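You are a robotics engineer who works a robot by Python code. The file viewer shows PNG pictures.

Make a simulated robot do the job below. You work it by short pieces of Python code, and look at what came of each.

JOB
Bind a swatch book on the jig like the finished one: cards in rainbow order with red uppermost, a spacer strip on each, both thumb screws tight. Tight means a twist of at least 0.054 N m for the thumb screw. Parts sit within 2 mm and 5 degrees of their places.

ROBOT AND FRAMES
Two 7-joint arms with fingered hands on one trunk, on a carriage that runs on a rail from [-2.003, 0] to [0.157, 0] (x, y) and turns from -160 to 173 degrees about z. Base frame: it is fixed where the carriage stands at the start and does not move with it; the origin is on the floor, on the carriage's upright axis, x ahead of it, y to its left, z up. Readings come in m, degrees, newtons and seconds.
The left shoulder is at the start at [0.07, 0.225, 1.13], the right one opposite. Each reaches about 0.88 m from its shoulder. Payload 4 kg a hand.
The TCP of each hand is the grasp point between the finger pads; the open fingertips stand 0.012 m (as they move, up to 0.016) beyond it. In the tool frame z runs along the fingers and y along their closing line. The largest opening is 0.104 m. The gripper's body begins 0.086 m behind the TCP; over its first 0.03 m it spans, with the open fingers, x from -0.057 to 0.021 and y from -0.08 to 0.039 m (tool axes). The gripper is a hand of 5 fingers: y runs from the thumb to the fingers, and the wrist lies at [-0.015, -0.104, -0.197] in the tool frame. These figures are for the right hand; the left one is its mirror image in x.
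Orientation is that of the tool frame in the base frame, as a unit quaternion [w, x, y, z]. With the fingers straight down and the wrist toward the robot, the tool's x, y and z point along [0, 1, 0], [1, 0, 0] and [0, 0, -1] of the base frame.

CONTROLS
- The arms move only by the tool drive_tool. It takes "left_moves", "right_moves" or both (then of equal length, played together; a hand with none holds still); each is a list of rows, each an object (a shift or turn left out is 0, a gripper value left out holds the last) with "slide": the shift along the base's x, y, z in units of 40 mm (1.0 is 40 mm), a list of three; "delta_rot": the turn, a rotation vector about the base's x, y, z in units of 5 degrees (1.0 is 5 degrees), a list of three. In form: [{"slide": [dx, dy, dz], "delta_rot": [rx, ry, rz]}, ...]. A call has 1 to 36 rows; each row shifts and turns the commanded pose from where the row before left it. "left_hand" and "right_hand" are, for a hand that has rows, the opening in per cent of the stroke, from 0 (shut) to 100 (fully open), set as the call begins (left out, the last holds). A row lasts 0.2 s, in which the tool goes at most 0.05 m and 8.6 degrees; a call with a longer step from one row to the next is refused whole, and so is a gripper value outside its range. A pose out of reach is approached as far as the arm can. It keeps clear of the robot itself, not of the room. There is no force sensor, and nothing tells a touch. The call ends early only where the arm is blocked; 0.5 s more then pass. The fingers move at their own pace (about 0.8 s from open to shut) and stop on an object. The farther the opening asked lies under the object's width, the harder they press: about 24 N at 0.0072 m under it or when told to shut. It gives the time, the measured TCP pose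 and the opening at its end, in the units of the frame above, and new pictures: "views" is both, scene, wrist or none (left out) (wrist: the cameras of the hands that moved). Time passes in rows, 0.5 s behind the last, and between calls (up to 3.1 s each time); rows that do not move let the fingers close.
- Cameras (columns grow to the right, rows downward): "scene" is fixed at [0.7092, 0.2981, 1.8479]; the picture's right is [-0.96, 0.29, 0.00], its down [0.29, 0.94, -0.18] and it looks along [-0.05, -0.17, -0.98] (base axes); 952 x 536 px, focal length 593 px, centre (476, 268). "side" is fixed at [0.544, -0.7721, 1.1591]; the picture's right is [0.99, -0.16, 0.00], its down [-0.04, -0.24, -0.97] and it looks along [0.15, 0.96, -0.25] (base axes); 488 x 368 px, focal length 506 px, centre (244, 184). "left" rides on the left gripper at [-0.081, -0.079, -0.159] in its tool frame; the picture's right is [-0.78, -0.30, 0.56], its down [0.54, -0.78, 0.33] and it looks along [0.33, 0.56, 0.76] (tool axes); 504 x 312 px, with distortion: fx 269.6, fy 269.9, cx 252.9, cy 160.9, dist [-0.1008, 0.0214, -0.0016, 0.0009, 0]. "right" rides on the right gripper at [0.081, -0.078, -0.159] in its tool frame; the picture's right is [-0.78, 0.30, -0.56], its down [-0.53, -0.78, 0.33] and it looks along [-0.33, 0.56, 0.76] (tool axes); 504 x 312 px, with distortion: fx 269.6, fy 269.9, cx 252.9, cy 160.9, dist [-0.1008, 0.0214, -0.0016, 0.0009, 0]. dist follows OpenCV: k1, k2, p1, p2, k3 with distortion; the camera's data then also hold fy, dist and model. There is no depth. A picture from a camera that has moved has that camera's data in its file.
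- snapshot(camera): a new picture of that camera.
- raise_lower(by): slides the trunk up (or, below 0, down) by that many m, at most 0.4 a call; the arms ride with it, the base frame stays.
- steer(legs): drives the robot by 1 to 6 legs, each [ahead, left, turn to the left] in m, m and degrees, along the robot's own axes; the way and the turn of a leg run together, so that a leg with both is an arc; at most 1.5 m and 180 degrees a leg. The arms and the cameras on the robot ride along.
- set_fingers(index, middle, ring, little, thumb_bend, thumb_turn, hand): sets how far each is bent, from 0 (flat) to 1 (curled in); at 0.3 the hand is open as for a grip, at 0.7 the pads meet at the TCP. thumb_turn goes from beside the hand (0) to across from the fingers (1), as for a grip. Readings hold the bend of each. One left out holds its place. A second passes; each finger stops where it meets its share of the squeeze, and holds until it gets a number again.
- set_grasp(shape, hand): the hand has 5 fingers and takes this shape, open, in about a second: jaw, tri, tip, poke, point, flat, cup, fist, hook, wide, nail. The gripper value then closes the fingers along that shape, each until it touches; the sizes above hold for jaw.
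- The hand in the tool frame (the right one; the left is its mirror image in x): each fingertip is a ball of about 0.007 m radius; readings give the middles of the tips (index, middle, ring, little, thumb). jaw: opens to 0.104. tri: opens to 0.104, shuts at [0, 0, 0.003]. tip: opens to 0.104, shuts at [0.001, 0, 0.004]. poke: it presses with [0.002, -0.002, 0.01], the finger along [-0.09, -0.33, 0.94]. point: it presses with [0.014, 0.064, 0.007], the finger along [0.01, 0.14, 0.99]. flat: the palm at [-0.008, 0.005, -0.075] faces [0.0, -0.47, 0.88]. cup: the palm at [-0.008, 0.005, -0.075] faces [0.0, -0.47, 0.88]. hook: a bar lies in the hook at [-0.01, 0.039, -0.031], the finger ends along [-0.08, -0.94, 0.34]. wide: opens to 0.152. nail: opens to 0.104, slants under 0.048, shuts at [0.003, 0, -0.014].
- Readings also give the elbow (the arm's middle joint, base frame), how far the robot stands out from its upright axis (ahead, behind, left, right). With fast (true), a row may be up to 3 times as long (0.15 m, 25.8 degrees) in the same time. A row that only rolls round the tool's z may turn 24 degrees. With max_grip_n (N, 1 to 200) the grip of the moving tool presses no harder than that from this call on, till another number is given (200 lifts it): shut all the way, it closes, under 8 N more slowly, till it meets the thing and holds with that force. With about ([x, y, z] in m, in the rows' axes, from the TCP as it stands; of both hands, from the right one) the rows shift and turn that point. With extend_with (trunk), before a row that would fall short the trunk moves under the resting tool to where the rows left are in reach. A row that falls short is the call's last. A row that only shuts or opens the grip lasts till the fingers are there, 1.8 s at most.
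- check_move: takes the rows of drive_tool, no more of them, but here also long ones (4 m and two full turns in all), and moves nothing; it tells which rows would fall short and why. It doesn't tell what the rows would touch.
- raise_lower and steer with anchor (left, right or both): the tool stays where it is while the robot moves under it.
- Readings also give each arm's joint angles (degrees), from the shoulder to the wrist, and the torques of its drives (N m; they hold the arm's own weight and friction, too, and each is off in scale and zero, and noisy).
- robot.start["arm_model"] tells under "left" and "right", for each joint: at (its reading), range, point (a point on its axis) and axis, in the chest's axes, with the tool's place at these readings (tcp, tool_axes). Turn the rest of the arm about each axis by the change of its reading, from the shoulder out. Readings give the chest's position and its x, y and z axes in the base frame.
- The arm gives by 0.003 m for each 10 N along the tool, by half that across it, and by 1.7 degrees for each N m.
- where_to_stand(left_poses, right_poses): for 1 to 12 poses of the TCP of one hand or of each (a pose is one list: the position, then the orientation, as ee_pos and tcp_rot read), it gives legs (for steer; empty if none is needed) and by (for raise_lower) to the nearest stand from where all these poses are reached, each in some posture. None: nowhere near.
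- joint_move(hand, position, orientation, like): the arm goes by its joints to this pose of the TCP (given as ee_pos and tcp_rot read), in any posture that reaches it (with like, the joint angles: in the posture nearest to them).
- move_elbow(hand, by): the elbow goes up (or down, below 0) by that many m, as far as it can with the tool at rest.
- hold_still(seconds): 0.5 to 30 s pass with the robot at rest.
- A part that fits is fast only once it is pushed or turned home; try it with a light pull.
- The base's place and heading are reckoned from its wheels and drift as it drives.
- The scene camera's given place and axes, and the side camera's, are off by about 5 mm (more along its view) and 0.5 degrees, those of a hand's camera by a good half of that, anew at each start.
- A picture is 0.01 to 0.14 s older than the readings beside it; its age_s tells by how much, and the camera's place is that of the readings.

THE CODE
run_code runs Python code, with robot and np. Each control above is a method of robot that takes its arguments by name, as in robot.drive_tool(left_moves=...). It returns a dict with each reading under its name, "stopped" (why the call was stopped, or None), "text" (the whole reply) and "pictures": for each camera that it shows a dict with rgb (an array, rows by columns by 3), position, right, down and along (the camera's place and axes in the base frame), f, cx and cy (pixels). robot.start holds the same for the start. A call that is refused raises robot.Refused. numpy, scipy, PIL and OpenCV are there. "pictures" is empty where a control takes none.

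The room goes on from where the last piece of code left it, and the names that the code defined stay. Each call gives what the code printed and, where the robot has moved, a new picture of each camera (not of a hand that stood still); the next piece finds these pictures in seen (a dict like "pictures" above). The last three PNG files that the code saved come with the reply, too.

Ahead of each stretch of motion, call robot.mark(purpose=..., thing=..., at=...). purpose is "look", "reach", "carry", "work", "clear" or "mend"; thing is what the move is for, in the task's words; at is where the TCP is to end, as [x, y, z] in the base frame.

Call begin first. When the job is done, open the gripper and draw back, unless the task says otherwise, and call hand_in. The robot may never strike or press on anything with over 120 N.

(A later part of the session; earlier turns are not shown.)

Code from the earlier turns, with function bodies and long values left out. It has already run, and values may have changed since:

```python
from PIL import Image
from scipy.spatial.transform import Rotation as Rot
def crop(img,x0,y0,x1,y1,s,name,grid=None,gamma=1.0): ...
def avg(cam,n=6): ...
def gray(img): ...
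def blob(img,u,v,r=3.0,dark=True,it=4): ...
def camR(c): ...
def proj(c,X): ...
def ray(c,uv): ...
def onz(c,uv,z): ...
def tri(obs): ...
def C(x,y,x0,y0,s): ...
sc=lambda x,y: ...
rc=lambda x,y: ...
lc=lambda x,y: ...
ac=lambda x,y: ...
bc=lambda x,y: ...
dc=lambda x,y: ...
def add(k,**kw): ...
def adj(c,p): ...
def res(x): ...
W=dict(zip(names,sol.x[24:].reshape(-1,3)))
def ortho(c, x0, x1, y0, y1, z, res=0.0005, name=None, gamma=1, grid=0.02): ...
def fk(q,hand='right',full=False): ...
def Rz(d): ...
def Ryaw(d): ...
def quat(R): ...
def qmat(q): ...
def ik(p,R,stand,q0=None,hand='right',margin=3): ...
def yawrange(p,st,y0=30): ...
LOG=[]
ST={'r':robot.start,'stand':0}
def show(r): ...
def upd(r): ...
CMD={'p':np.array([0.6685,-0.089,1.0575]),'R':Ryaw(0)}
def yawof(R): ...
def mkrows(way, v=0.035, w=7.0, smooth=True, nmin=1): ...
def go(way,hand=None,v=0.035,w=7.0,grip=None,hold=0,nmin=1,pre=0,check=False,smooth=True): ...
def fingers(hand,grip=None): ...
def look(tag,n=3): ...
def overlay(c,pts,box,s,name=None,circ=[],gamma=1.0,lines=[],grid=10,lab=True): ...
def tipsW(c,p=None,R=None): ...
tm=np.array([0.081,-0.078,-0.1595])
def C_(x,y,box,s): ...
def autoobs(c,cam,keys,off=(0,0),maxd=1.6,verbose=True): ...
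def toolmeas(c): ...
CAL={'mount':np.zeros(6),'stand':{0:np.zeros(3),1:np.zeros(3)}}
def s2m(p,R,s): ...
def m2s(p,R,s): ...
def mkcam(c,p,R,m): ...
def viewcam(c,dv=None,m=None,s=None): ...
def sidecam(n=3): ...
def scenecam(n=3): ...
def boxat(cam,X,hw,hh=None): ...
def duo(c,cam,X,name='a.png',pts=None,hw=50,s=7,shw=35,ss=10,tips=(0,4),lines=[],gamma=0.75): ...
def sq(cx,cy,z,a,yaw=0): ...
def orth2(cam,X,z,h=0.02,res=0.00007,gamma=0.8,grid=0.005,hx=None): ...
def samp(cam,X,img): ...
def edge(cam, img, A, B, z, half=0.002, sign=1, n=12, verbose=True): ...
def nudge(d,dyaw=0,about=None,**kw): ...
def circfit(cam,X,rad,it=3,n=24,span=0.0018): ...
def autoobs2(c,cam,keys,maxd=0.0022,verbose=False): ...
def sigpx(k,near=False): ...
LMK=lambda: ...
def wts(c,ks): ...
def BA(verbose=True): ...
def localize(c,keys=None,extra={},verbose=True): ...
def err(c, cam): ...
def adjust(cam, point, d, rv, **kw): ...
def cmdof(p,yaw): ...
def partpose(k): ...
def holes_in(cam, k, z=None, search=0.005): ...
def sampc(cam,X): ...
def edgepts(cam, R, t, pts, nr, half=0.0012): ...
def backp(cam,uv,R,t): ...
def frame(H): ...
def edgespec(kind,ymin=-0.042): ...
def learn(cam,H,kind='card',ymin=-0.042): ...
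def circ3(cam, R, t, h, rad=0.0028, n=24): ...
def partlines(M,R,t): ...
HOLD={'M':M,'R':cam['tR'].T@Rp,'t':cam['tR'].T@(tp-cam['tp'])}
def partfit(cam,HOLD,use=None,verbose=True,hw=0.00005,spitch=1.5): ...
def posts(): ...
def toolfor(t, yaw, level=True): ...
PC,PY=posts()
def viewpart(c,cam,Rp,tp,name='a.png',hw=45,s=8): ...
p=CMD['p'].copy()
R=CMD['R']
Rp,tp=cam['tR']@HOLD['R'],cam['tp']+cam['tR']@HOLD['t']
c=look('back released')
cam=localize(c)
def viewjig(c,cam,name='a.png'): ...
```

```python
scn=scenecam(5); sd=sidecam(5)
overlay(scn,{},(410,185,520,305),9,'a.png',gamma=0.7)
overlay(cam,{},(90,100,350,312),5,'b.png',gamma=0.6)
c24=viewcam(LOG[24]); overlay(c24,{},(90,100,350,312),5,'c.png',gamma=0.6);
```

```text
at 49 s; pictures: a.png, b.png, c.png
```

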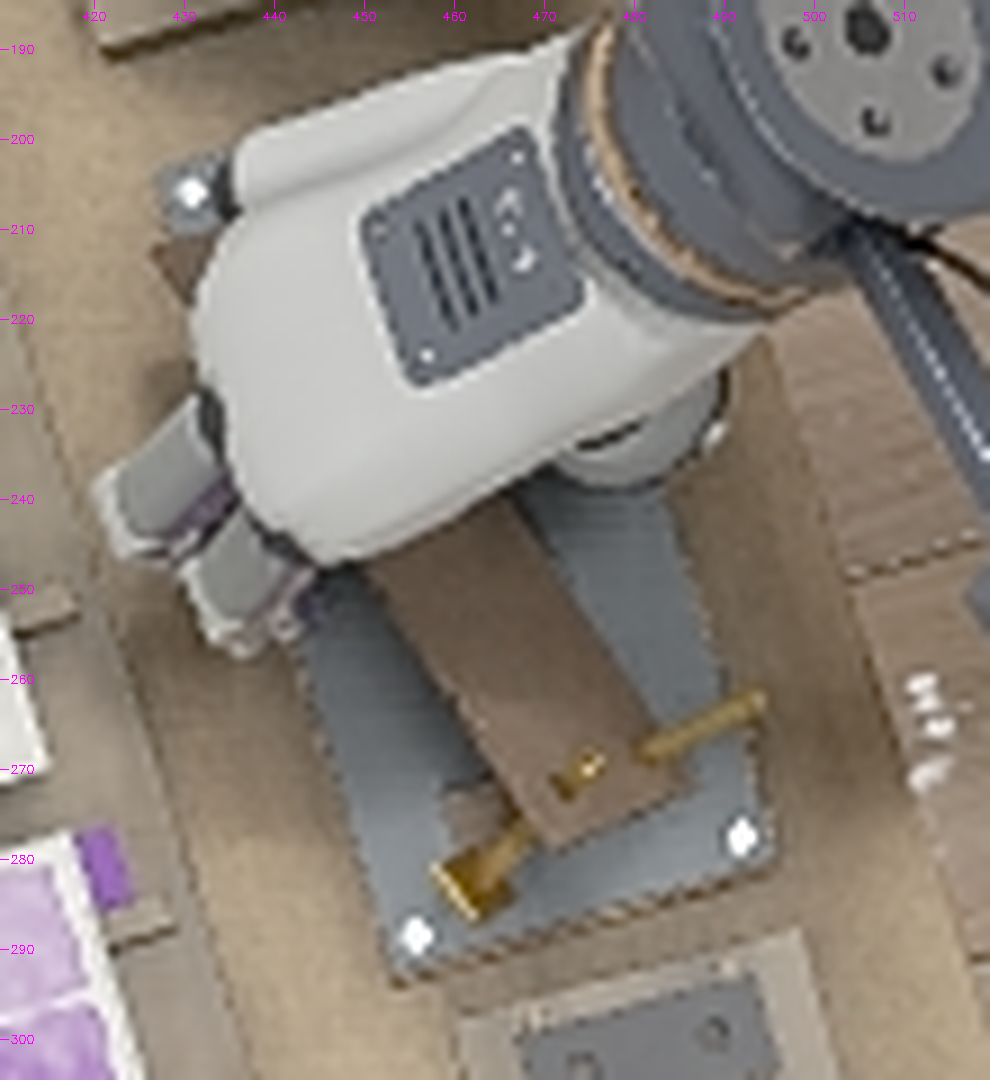

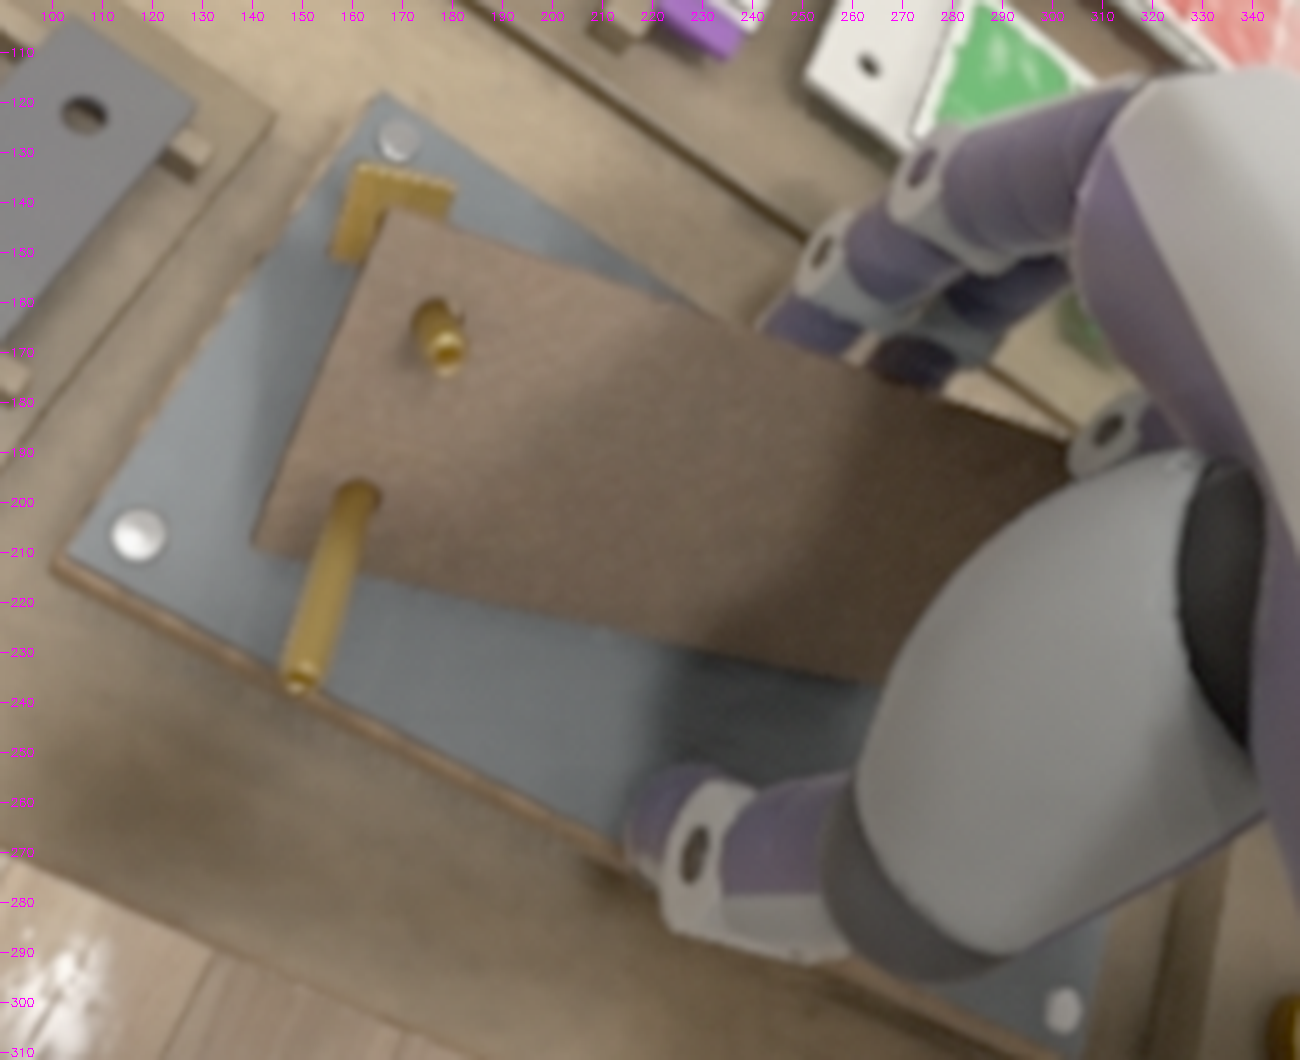

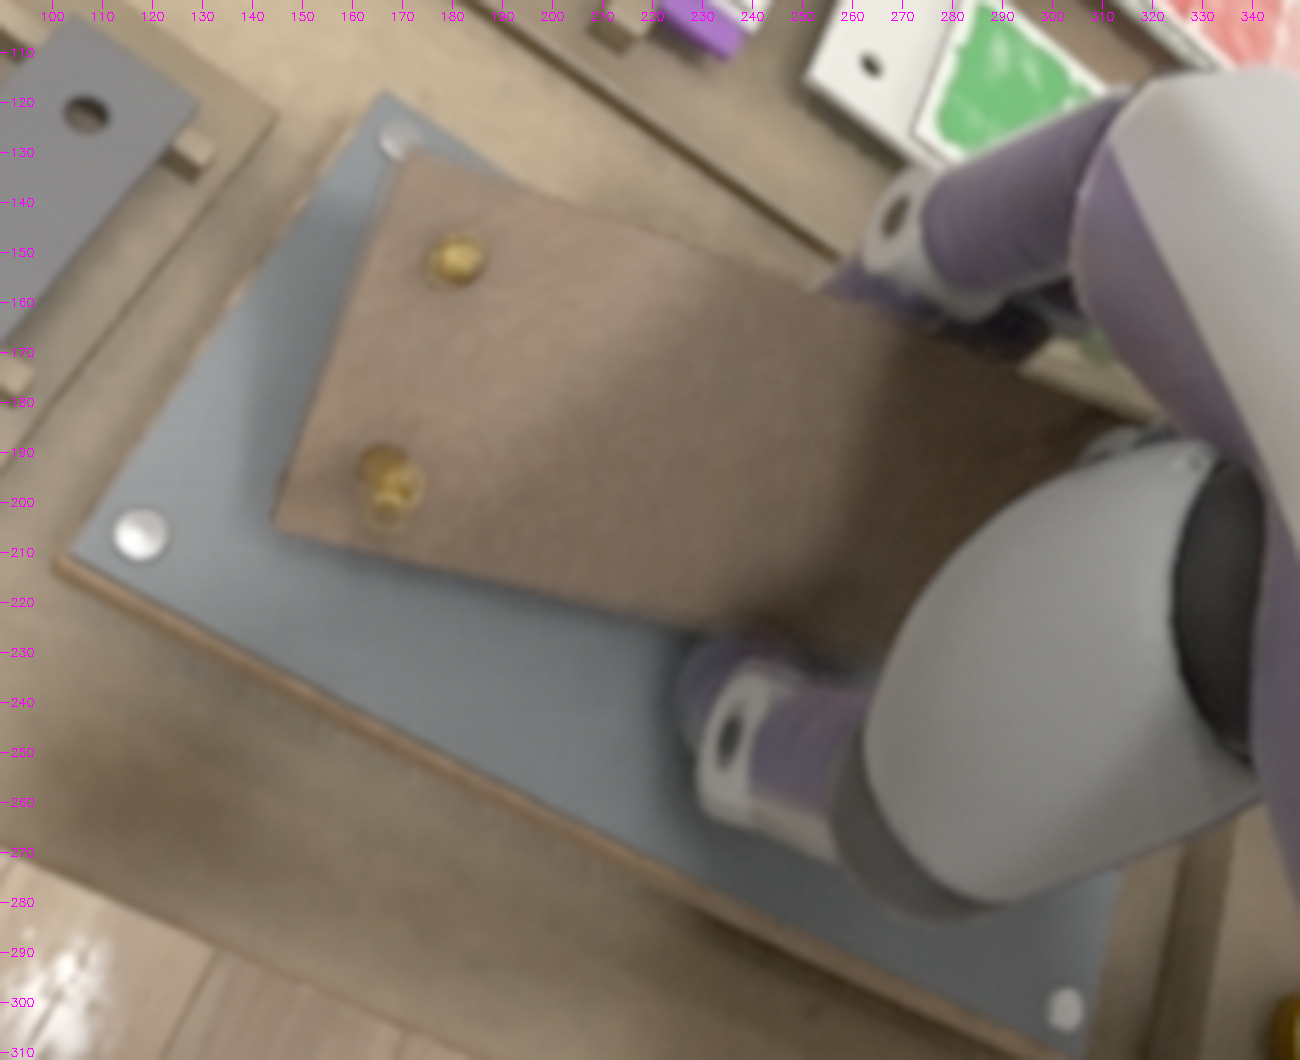

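```python
hb=lambda x,y:C_(x,y,(90,100),5); sb=lambda x,y:C_(x,y,(410,185),9); db=lambda x,y:C_(x-800,y,(200,200),8)
pts={'spine_far':[(cam,hb(388,207)),(scn,sb(547,850))],'spine_near':[(cam,hb(253,542)),(scn,sb(693,783))],
'hole_f':[(cam,hb(436,318)),(scn,sb(565,788))],'hole_n':[(cam,hb(357,498)),(scn,sb(648,750))],
'top_f':[(cam,hb(447,354)),(scn,sb(596,764)),(sd,db(1058,211))],'top_n':[(cam,hb(299,683)),(scn,sb(760,702))],
'end_far':[(scn,sb(152,246)),(sd,db(1370,385))],'basecorner1':[(cam,hb(358,167)),(scn,sb(476,917))],'basecorner2':[(cam,hb(455,186)),(scn,sb(433,874))],'basecorner3':[(cam,hb(333,258)),(scn,sb(515,897))]}
Q={}
for k,o in pts.items():
    Q[k]=tri(o); print(k,Q[k],[np.round(proj(c_,Q[k])[0]-u,1).tolist() for c_,u in o])
print('end_near',onz(sd,db(1230,563),0.816))
for a,b in (('spine_far','spine_near'),('spine_far','end_far'),('top_f','hole_f'),('top_n','hole_n'),('hole_f','hole_n')): v=Q[a]-Q[b]; print(a,b,np.linalg.norm(v),v/np.linalg.norm(v))
print(tipsW(c,cam['tp'],cam['tR']))
overlay(sd,Q,(200,205,290,285),14,'a.png',gamma=0.6)
cam2=dict(cam); cam2['rgb']=avg('right',2)['rgb']; print(np.abs(cam2['rgb']-cam['rgb']).max())
```

```text
spine_far [0.673  0.1425 0.8501] [[0.5, 0.2], [0.1, 0.1]]
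spine_near [0.641  0.133  0.8175] [[0.4, 0.1], [0.1, 0.1]]
hole_f [0.6663 0.1313 0.8463] [[-0.1, -0.0], [-0.0, -0.0]]
hole_n [0.6483 0.1264 0.8305] [[0.3, 0.1], [0.0, 0.1]]
top_f [0.6606 0.1292 0.8518] [[-0.4, -0.3], [-0.6, -0.1], [-0.5, 0.0]]
top_n [0.6254 0.1236 0.8349] [[-1.2, -0.6], [-0.1, -0.4]]
end_far [0.7114 0.0087 0.8513] [[-0.0, 0.0], [-0.0, 0.0]]
basecorner1 [0.6889 0.1474 0.8258] [[0.7, 0.2], [0.1, 0.2]]
basecorner2 [0.6945 0.1361 0.826 ] [[-0.5, -0.2], [-0.1, -0.2]]
basecorner3 [0.6805 0.1437 0.8154] [[-0.0, -0.0], [-0.0, -0.0]]
end_near [0.6805 0.0024 0.816 ]
spine_far spine_near 0.04665696361509975 [0.6854 0.2041 0.699 ]
spine_far end_far 0.13925943512800082 [-0.2757  0.9612 -0.0087]
top_f hole_f 0.008194136092808429 [-0.6915 -0.2586  0.6745]
top_n hole_n 0.02350273501007832 [-0.9744 -0.1207  0.1899]
hole_f hole_n 0.024462707666003135 [0.7361 0.1991 0.6469]
[array([0.7076, 0.0791, 0.8236]), array([0.707 , 0.0613, 0.8241]), array([0.6648, 0.0435, 0.8836]), array([0.6639, 0.0319, 0.8913]), array([0.6329, 0.0679, 0.8262])]
5.5
at 49 s; pictures: a.png
```

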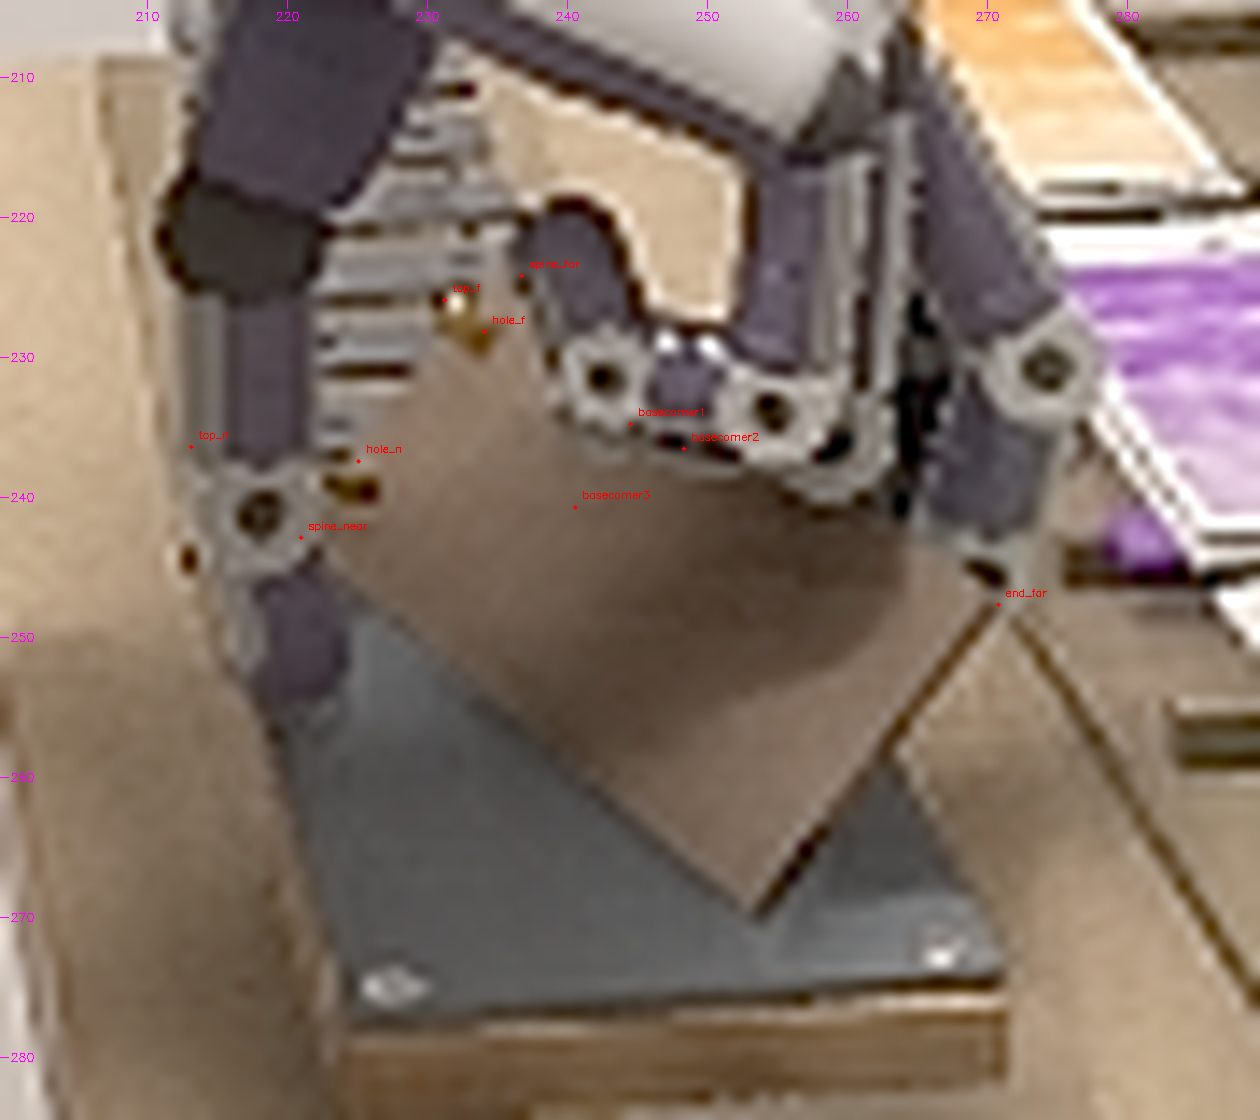

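```python
def Rr(v): return Rot.from_rotvec(v,degrees=True).as_matrix()
Tn=np.array([0.6254,0.1236,0.835]); an=np.array([-0.93,-0.087,0.358]); an/=np.linalg.norm(an)
Rup=Rot.from_rotvec(np.cross(an,[0,0,1])/np.linalg.norm(np.cross(an,[0,0,1]))*np.arccos(an[2])).as_matrix()
Gn=Tn-0.011*an
st=(0.156,41.6,1.23); q0=np.array(ST['r']['right_joint angles'])
for psi in (60,80,95,115,135):
  for phi in (0,15,25):
    Rf=Ryaw(psi)@Rr([0,phi,0]); 
    if (Rf@[0,0,-1])[0]<-1e-6: Rf=Ryaw(psi)@Rr([0,-phi,0])
    Ri=Rup.T@Rf; pi_=Gn-Ri@[0,0,0.003]; pf=np.array([0.6555,0.1275,0.8455])-Rf@[0,0,0.003]
    qf,ef=ik(pf,Rf,st,[45,50,-60,115,45,-50,20]); qi,ei=ik(pi_,Ri,st,qf)
    print(psi,phi,'final',np.round(qf).astype(int),'%.3f'%ef,'init',np.round(qi).astype(int),'%.3f'%ei,'cam',pi_+Ri@tm,'wrist',pi_+Ri@[-0.015,-0.104,-0.197],'y',Ri[:,1])
```

```text
60 0 final [ 29  65 -57 123  33 -54  44] 0.000 init [  6  45 -71 112 -76 -77  60] 0.000 cam [0.4465 0.09   0.7854] wrist [0.4413 0.0125 0.8579] y [0.1302 0.8314 0.5402]
60 15 final [ 28  69 -55 117  54 -38  35] 0.000 init [ -6  50 -53 119 -70 -57  64] 0.000 cam [0.4476 0.0641 0.825 ] wrist [ 0.4689 -0.0147  0.8931] y [0.1302 0.8314 0.5402]
60 25 final [ 29  70 -57 111  75 -31  21] 0.000 init [-16  48 -36 122 -63 -39  63] 0.000 cam [0.4551 0.0465 0.8503] wrist [ 0.4933 -0.031   0.9122] y [0.1302 0.8314 0.5402]
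80 0 final [ 36  68 -62 118  54 -42  14] 0.000 init [  6  50 -68 118 -65 -67  39] 0.000 cam [0.4544 0.0536 0.797 ] wrist [0.4547 0.0029 0.8905] y [0.0045 0.969  0.2471]
80 15 final [ 38  68 -63 108  84 -39  -5] 0.000 init [  4  55 -59 125 -48 -56  39] 0.000 cam [0.4565 0.0419 0.8429] wrist [ 0.4836 -0.008   0.9328] y [0.0045 0.969  0.2471]
80 25 final [ 37  66 -61 101 103 -42 -17] 0.000 init [  2  59 -53 127 -34 -48  37] 0.000 cam [0.4648 0.0343 0.8725] wrist [ 0.5087 -0.0141  0.9563] y [0.0045 0.969  0.2471]
95 0 final [ 42  68 -67 113  74 -40 -14] 0.000 init [ 11  53 -70 122 -52 -64  22] 0.000 cam [0.4627 0.0305 0.8131] wrist [0.4645 0.004  0.9161] y [-0.091   0.9958  0.0056]
95 15 final [ 43  65 -65 102  99 -47 -28] 0.000 init [ 15  58 -67 128 -30 -59  21] 0.000 cam [0.4644 0.0304 0.8605] wrist [0.4927 0.0063 0.9601] y [-0.091   0.9958  0.0056]
95 25 final [ 42  61 -62  94 110 -55 -34] 0.000 init [ 18  61 -65 129 -15 -55  20] 0.000 cam [0.4723 0.031  0.8912] wrist [0.5175 0.0085 0.9847] y [-0.091   0.9958  0.0056]
115 0 final [ 47  65 -69 106  95 -48 -46] 0.000 init [ 20  55 -76 126 -32 -66  -1] 0.000 cam [0.4761 0.0085 0.8425] wrist [0.4758 0.0163 0.9485] y [-0.2076  0.9264 -0.3141]
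115 15 final [ 48  59 -66  93 107 -62 -50] 0.000 init [ 30  57 -77 129  -9 -68   0] 0.000 cam [0.4754 0.0236 0.8874] wrist [0.5014 0.036  0.9897] y [-0.2076  0.9264 -0.3141]
115 25 final [ 49  54 -65  84 113 -71 -50] 0.000 init [ 37  58 -78 129   7 -67   1] 0.000 cam [0.4816 0.0348 0.9164] wrist [0.5244 0.0489 1.0126] y [-0.2076  0.9264 -0.3141]
135 0 final [ 50  60 -69  98 104 -61 -69] 0.000 init [ 32  54 -82 128 -13 -72 -21] 0.000 cam [ 0.4905 -0.0013  0.8775] wrist [0.484  0.0396 0.9754] y [-0.2991  0.7453 -0.5959]
135 15 final [ 53  52 -68  85 109 -77 -66] 0.000 init [ 43  52 -86 127   9 -78 -16] 0.000 cam [0.4858 0.027  0.9152] wrist [0.505  0.0744 1.0084] y [-0.2991  0.7453 -0.5959]
135 25 final [ 54  46 -69  76 112 -86 -64] 0.000 init [ 50  51 -87 125  22 -80 -13] 0.000 cam [0.4892 0.0475 0.9391] wrist [0.5252 0.0967 1.0262] y [-0.2991  0.7453 -0.5959]
at 49 s; pictures: none, as the robot has not moved
```

```python
robot.mark(purpose='mend',thing='near binding post',at=[float(x) for x in Gn])
Rf=Ryaw(95)@Rr([0,13,0])
if (Rf@[0,0,-1])[0]<0: Rf=Ryaw(95)@Rr([0,-13,0])
Ri=Rup.T@Rf; print(Ri)
p=CMD['p'].copy()
way=[(p+[0.005,-0.001,0.015],CMD['R']),(p+[0.006,-0.001,0.05],Ryaw(2)),([0.63,0.09,0.905],Rr([0,-12,0])@Ryaw(35))]
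go(way,check=True)
go(way,v=0.025)
r=upd(robot.set_grasp(shape='tip',hand='right'))
c=look('mend 1'); cam=localize(c); scn=scenecam(5); sd=sidecam(5)
a=overlay(scn,Q,(415,185,520,305),7,None,gamma=0.7,lab=False); b=overlay(sd,Q,(200,205,284,289),10,None,gamma=0.7,lab=False)
Image.fromarray(np.hstack([a,b])).save('a.png')
overlay(cam,Q,boxat(cam,[0.66,0.125,0.83],70),7,'b.png',gamma=0.7,lab=False);
```

```text
[[-0.5569 -0.091   0.8256]
 [-0.0462  0.9958  0.0786]
 [-0.8293  0.0056 -0.5588]]
every row is in reach
right fingertips at the last pose, as now bent (base frame): [[0.656, 0.119, 0.907], [0.664, 0.105, 0.909], [0.627, 0.066, 0.961], [0.632, 0.055, 0.969], [0.6, 0.069, 0.896]]
t 51.6 stop None p [0.6299 0.0911 0.9074] yaw 35.63 tilt -10.25 -6.89 w 0.0589 q [47.0, 66.1, -81.0, 142.0, 7.8, -86.1, 84.4] chest [0.157, -0.0007, 1.227]
   rows 11 meas-cmd mm [-0.1  1.1  2.4]
t 52.5 stop None p [0.6299 0.0899 0.9063] yaw 35.51 tilt -10.15 -6.67 w 0.1039 q [46.9, 66.3, -81.0, 142.1, 7.8, -86.0, 84.6] chest [0.1571, -0.0006, 1.227]
look 26 mend 1
 loc mend 1 cyan_f cyan_n front_f green_f green_n j_ln s0_f s0_n s1_f s1_n s2_f s2_n s3_n violet_f violet_n yellow_n rms 0.11
   tcp(map) [0.6294 0.0897 0.9058] true-cmd [-0.9 -0.2  0.8] [ 0.38 -0.1  -0.12]
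at 53 s; pictures: scene, right, side, a.png, b.png
```

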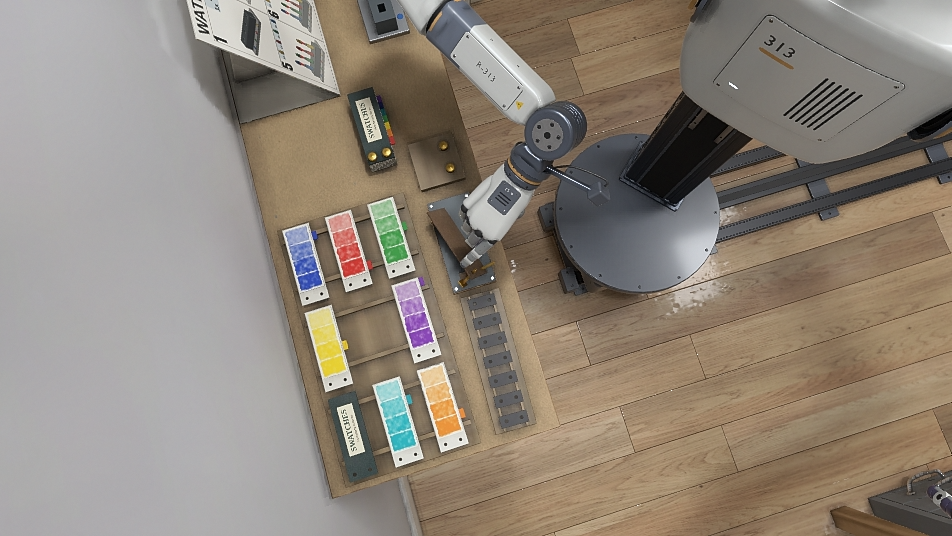

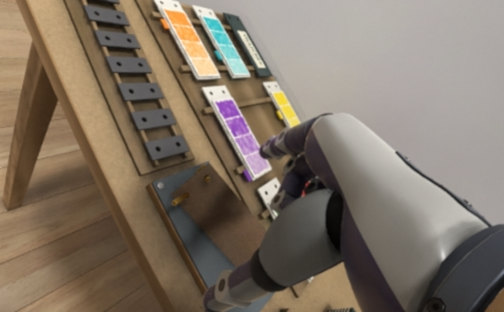

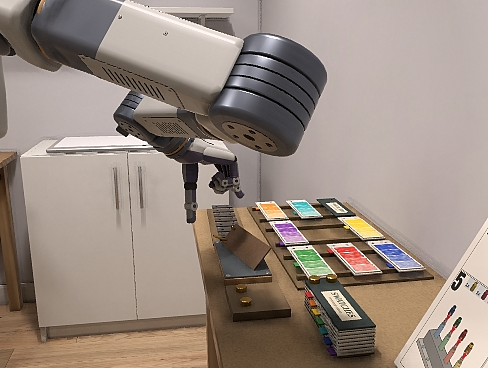

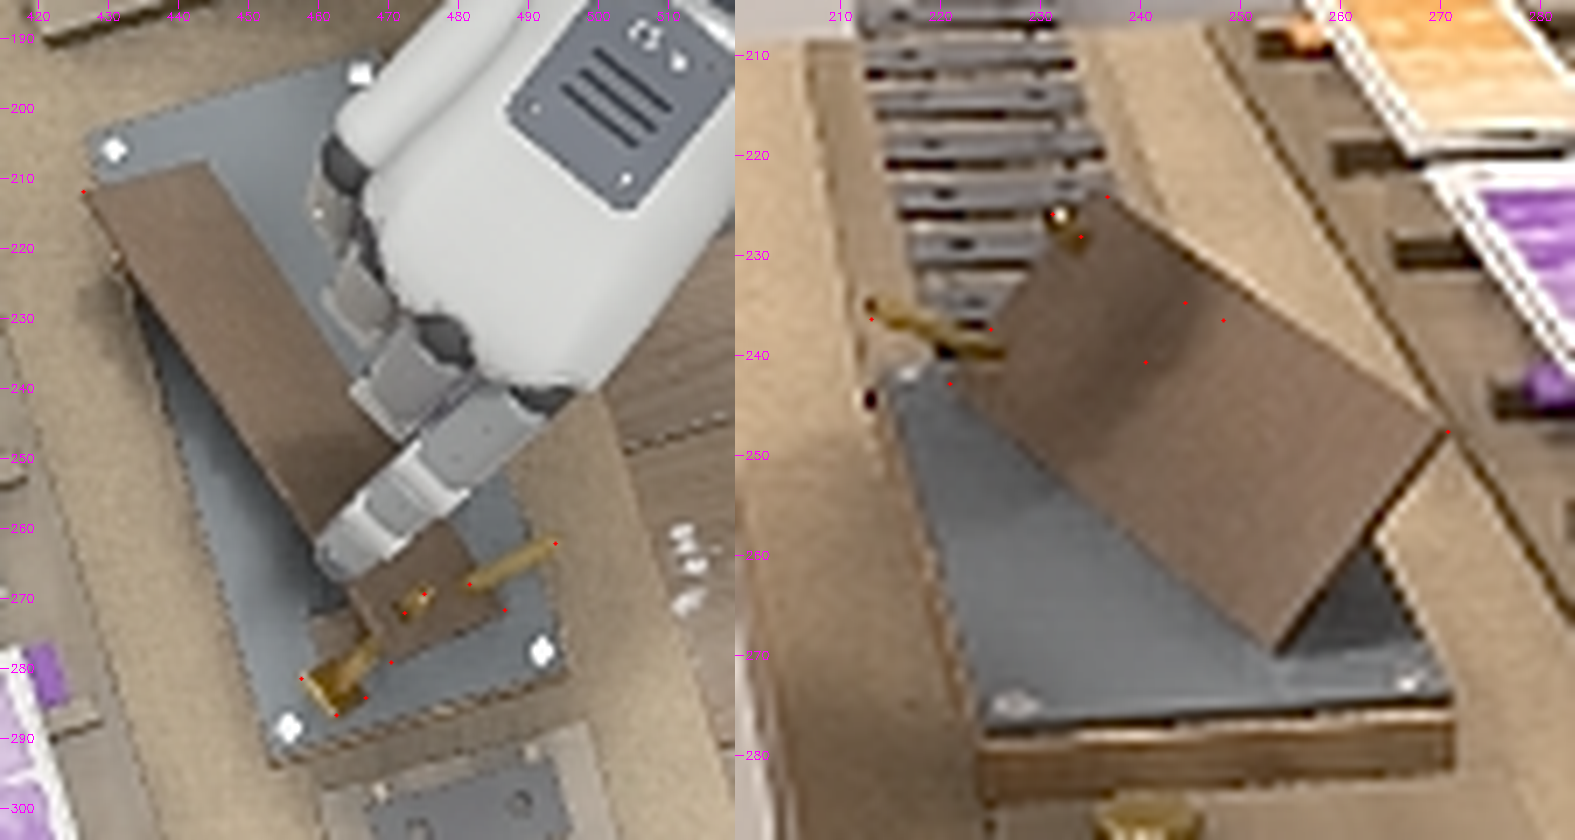

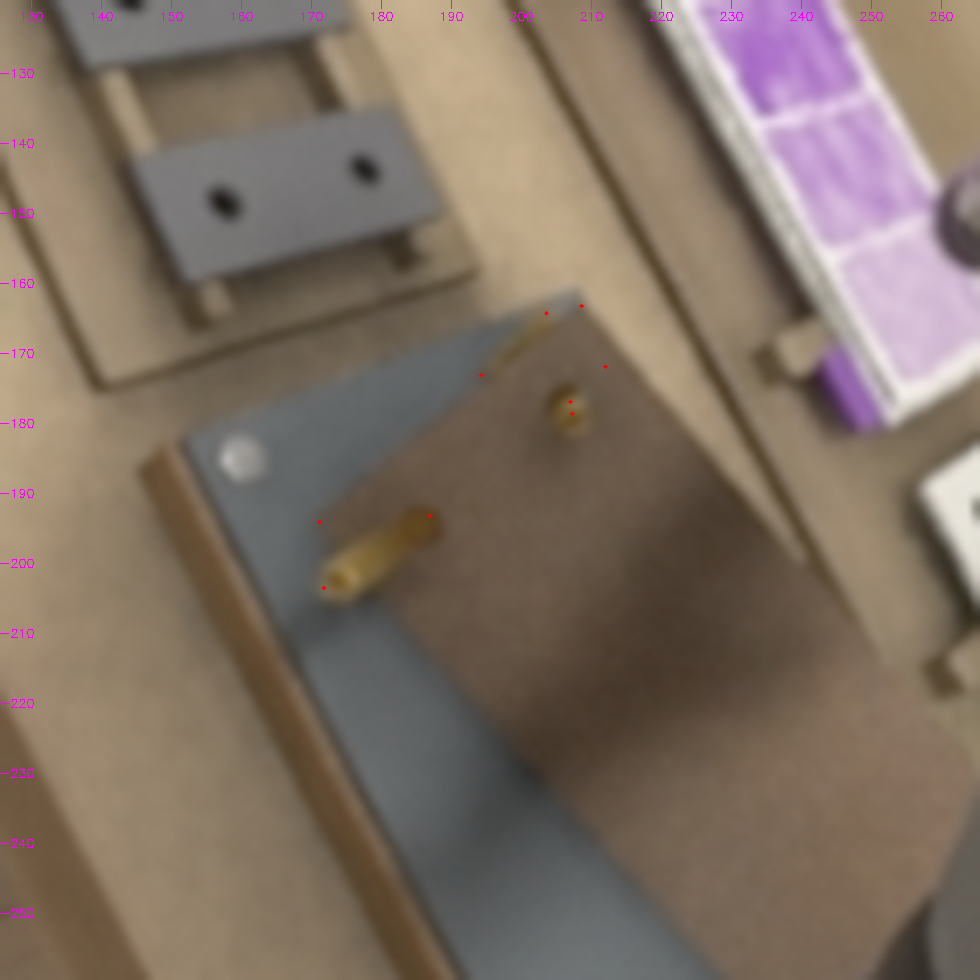

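```python
bx=boxat(cam,[0.66,0.125,0.83],70); h2=lambda x,y:C_(x,y,bx,7); s2=lambda x,y:C_(x-735,y,(200,205),10); c2=lambda x,y:C_(x,y,(415,185),7); cam1=viewcam(LOG[25])
for k,o in {'top_n':[(cam,h2(338,581)),(cam1,hb(299,681)),(sd,s2(868,305)),(scn,c2(554,543))],'hole_n':[(cam,h2(423,524)),(cam1,hb(358,498)),(sd,s2(1000,353))],
            'top_f':[(cam,h2(570,414)),(cam1,hb(447,355)),(sd,s2(1057,212))],'hole_f':[(cam,h2(568,406)),(cam1,hb(435,318)),(sd,s2(1075,248))]}.items():
    Q[k]=tri(o); print(k,Q[k],[np.round(proj(c_,Q[k])[0]-u,1).tolist() for c_,u in o])
Tn=Q['top_n']; an=Tn-Q['hole_n']; print(np.linalg.norm(an)); an/=np.linalg.norm(an); print(an,np.degrees(np.arccos(an[2])),'base top centre',Tn-0.0415*an)
Rup=Rot.from_rotvec(np.cross(an,[0,0,1])/np.linalg.norm(np.cross(an,[0,0,1]))*np.arccos(an[2])).as_matrix()
az=np.degrees(np.arctan2(-an[1],-an[0])); print(az)
Rf=Rz(az+90)@Ryaw(0)@Rr([0,13,0])
if (Rf@[0,0,-1])[0]<0: Rf=Rz(az+90)@Ryaw(0)@Rr([0,-13,0])
Ri=Rup.T@Rf; Gn=Tn-0.0115*an
pg=Gn-Ri@np.array([0.0005,-0.001,0.003]); print(pg,Ri)
pgc,Ric=m2s(pg,Ri,CAL['stand'][2]); pre=pgc-0.035*Ric[:,2]
way=[([0.612,0.112,0.885],Rot.from_rotvec(0.6*Rot.from_matrix(Ric@CMD['R'].T).as_rotvec()).as_matrix()@CMD['R']),(pre,Ric)]
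go(way,check=True)
```

```text
top_n [0.6253 0.1236 0.8378] [[-0.5, -0.0], [0.0, -0.6], [0.3, -0.0], [0.2, -0.3]]
hole_n [0.6499 0.1259 0.8258] [[-0.1, 0.2], [0.0, -0.2], [-0.0, -0.0]]
top_f [0.6609 0.129  0.8518] [[0.5, -0.1], [-0.0, -0.7], [-0.3, 0.2]]
hole_f [0.6662 0.131  0.8448] [[-0.6, 0.2], [-0.4, 1.2], [0.5, -0.4]]
0.0274467026532536
[-0.896  -0.0852  0.4358] 64.16693826608777 base top centre [0.6625 0.1271 0.8197]
5.434819659849072
[0.6335 0.1254 0.835 ] [[-0.6242 -0.0947  0.7755]
 [-0.0594  0.9955  0.0738]
 [-0.779   0.     -0.6271]]
every row is in reach
right fingertips at the last pose, as now bent (base frame): [[0.602, 0.182, 0.856], [0.579, 0.117, 0.892], [0.58, 0.114, 0.912], [0.582, 0.113, 0.925], [0.613, 0.065, 0.856]]
at 53 s; pictures: scene, side
```

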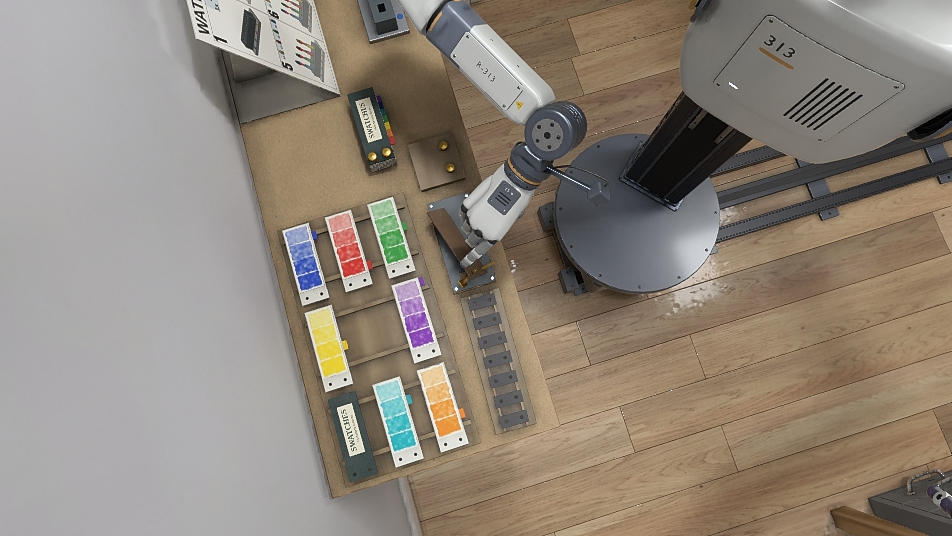

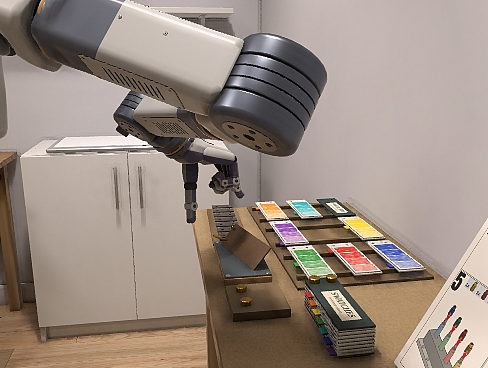

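```python
go(way,hand=20,v=0.03)
c=look('mend pre'); cam=localize(c)
T=tipsW(c,cam['tp'],cam['tR']); circ=[(T[i],0.007) for i in (0,4)]; sd=sidecam(); scn=scenecam()
pts={'top':Tn,'hole':Q['hole_n'],'G':Gn}
Image.fromarray(np.hstack([overlay(cam,pts,boxat(cam,Gn,60),6,None,circ,0.7),overlay(sd,pts,boxat(sd,Gn,36),10,None,circ,0.7)])).save('a.png')
print('G in tool',cam['tR'].T@(Gn-cam['tp']))
```

```text
t 55.3 stop None p [0.6061 0.1225 0.8577] yaw 95.38 tilt -0.09 -51.24 w 0.0218 q [49.5, 59.1, -105.4, 134.9, -25.5, -72.7, 35.6] chest [0.1562, 0.0004, 1.2281]
   rows 12 meas-cmd mm [-0.0004 -0.3172  0.7196]
look 27 mend pre
 loc mend pre s0_f s0_n s1_f s1_n rms 0.06
   tcp(map) [0.6069 0.1227 0.858 ] true-cmd [ 0.5 -0.1  1.1] [ 0.08 -0.09 -0.07]
G in tool [ 0.0017 -0.0009  0.0383]
at 55 s; pictures: scene, right, side, a.png
```

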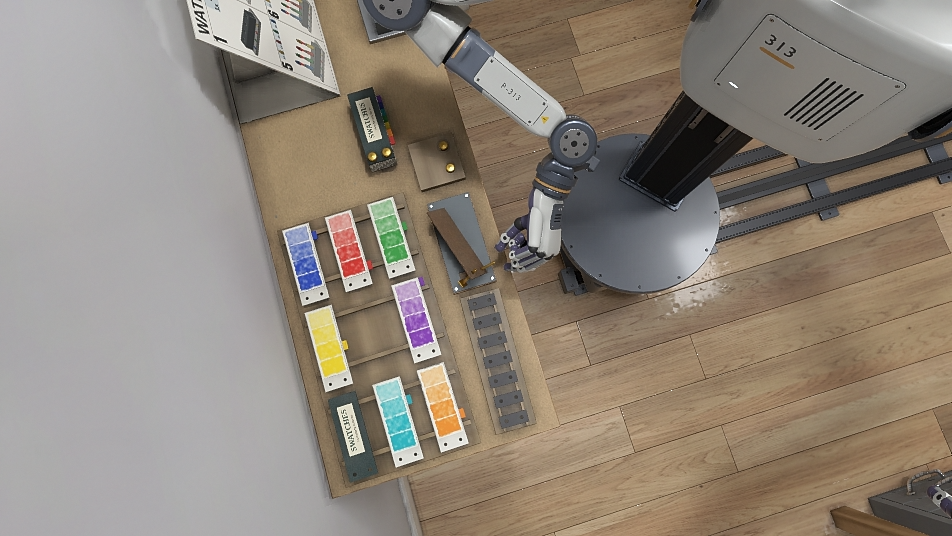

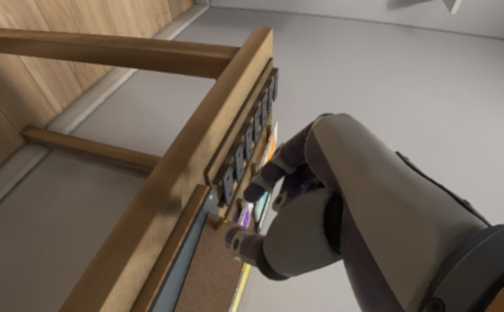

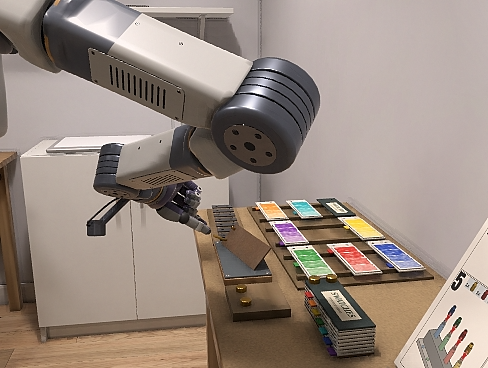

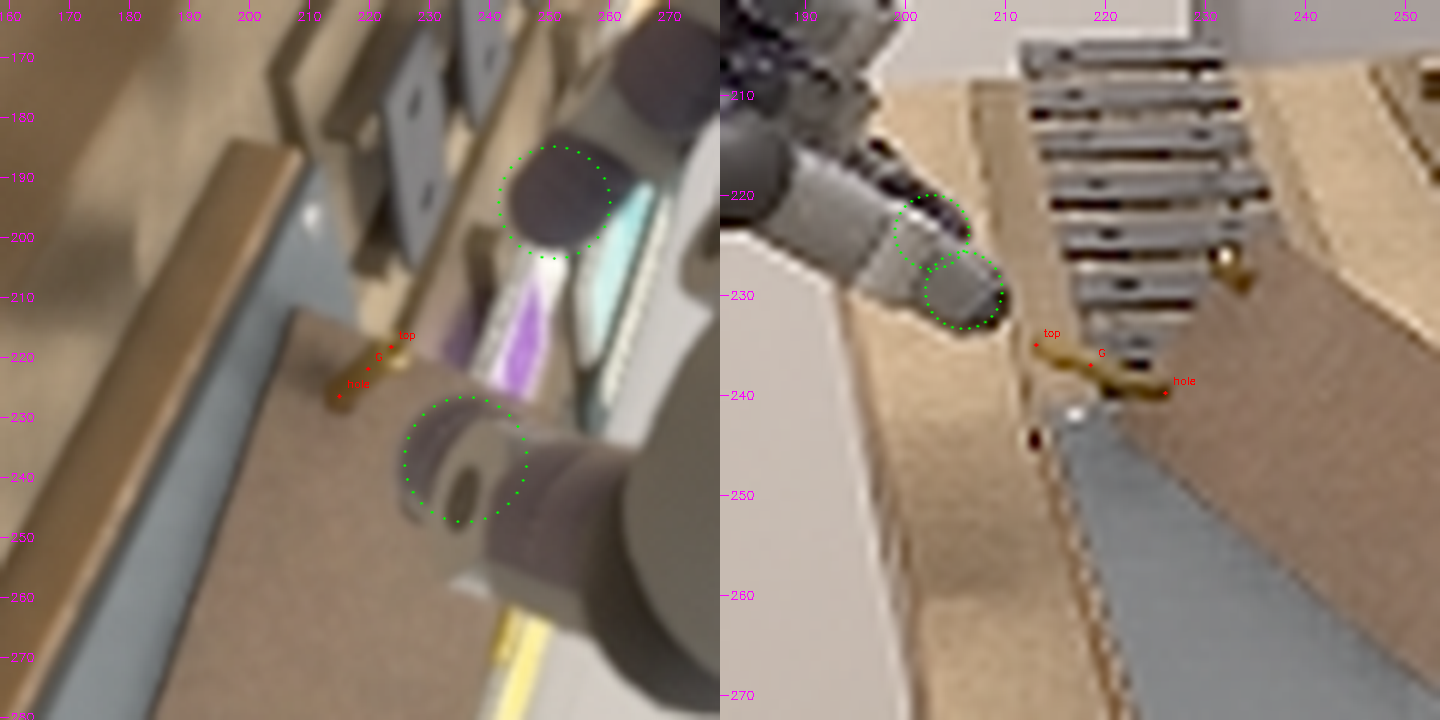

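```python
go((CMD['p']+CMD['R']@np.array([0.0008,0,0.0352]),CMD['R']),v=0.015)
c=look('mend at'); cam=localize(c); print('G in tool',cam['tR'].T@(Gn-cam['tp']))
def mview(c,cam,X,pts={},name='a.png',lines=[]):
    T=tipsW(c,cam['tp'],cam['tR']); circ=[(T[i],0.007) for i in (0,4)]; sd=sidecam(); scn=scenecam(); c['side']=sd['rgb']; c['scene']=scn['rgb']
    a=overlay(cam,pts,boxat(cam,X,50),6,None,circ,0.7,lines); b=overlay(sd,pts,boxat(sd,X+np.array([0.02,-0.03,0]),37),8,None,circ,0.7,lines); d=overlay(scn,pts,boxat(scn,X+np.array([0.01,-0.01,0]),30),10,None,[],0.7,lines)
    Image.fromarray(np.hstack([a[:592],b[:592],d[:592]])).save(name); return sd,scn
mview(c,cam,Gn,pts);
```

```text
t 56.4 stop None p [0.633  0.1249 0.8357] yaw 95.28 tilt -0.14 -51.14 w 0.0218 q [49.3, 59.9, -104.7, 128.9, -26.3, -66.3, 38.3] chest [0.156, 0.0002, 1.2281]
   rows 3 meas-cmd mm [ 0.1027 -0.4707  1.4151]
look 28 mend at
 loc mend at s0_n rms 0.02
   tcp(map) [0.6334 0.1251 0.835 ] true-cmd [ 0.2 -0.2  0.7] [ 0.11  0.02 -0.09]
G in tool [ 0.0003 -0.0008  0.0031]
at 56 s; pictures: scene, right, side, a.png
```

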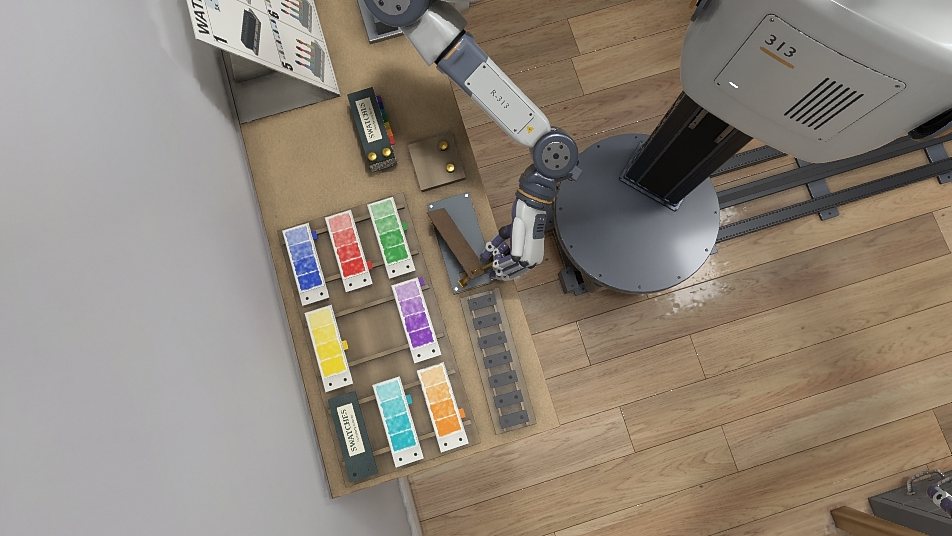

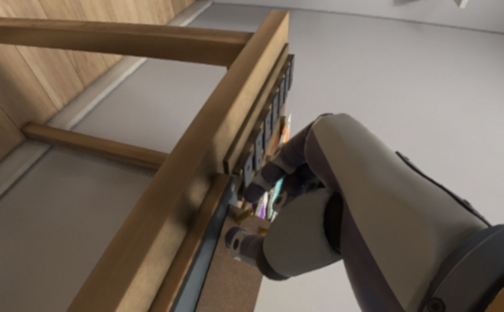

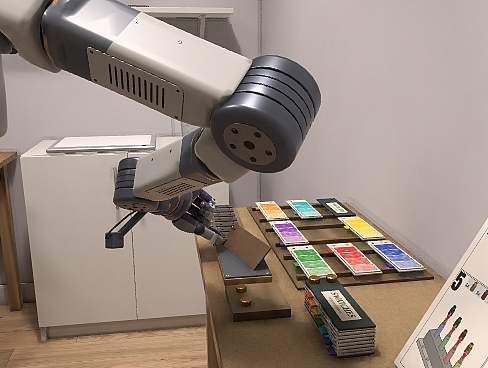

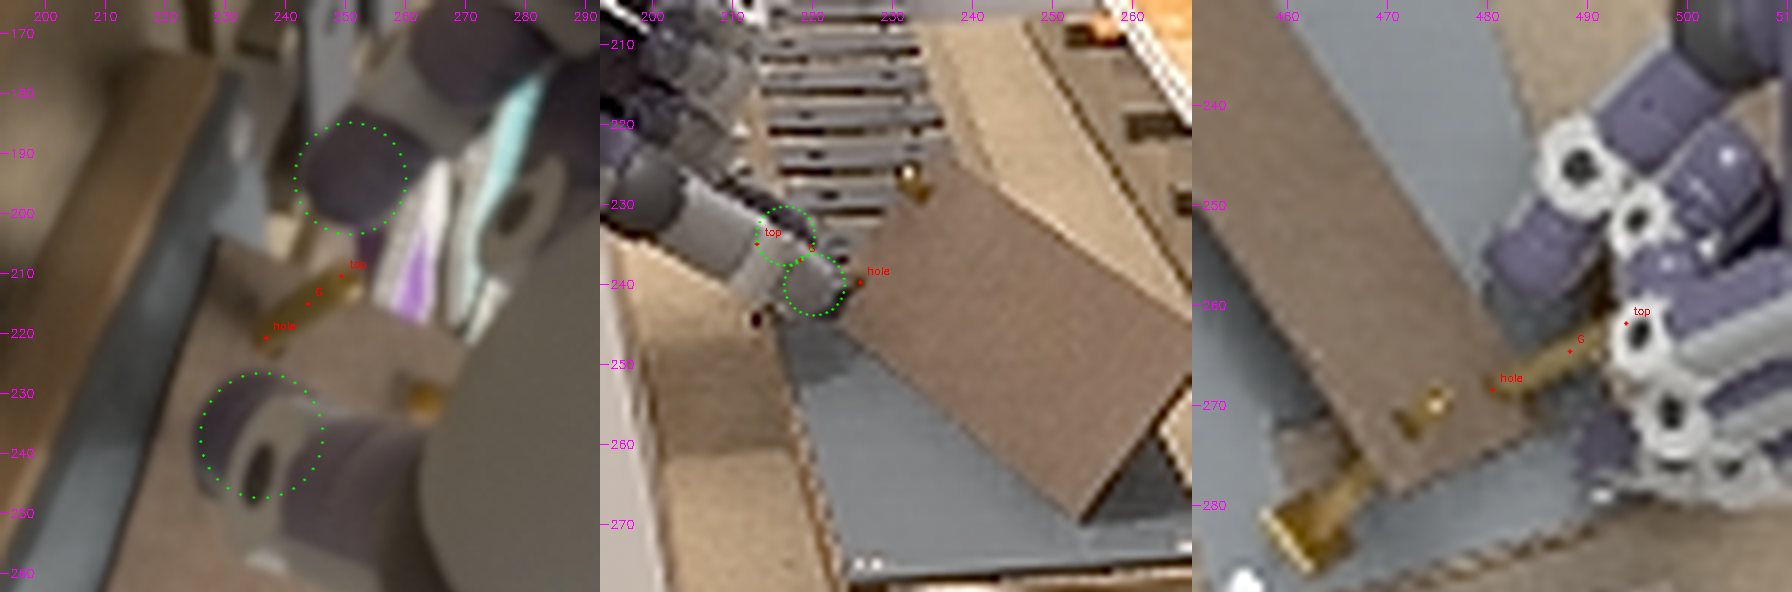

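```python
r=fingers(0,grip=9)
c=look('mend pinched'); cam=localize(c); mview(c,cam,Gn,pts);
```

```text
t 58.1 stop None p [0.633  0.1249 0.8356] yaw 95.28 tilt -0.14 -51.14 w 0.0025 q [49.3, 59.9, -104.7, 128.9, -26.3, -66.3, 38.3] chest [0.156, 0.0002, 1.2281]
   tips [[0.0024, 0.004, 0.004], [-0.0093, -0.0033, -0.0518], [-0.0249, -0.0067, -0.0605], [-0.0359, -0.008, -0.0658], [-0.0008, -0.0041, 0.0015]] [0.71, 0.96, 0.98, 0.99, 0.72, 1.0]
look 29 mend pinched
 loc mend pinched s0_n rms 0.01
   tcp(map) [0.6334 0.1252 0.835 ] true-cmd [ 0.2 -0.2  0.7] [ 0.1   0.01 -0.09]
at 58 s; pictures: scene, right, side, a.png
```

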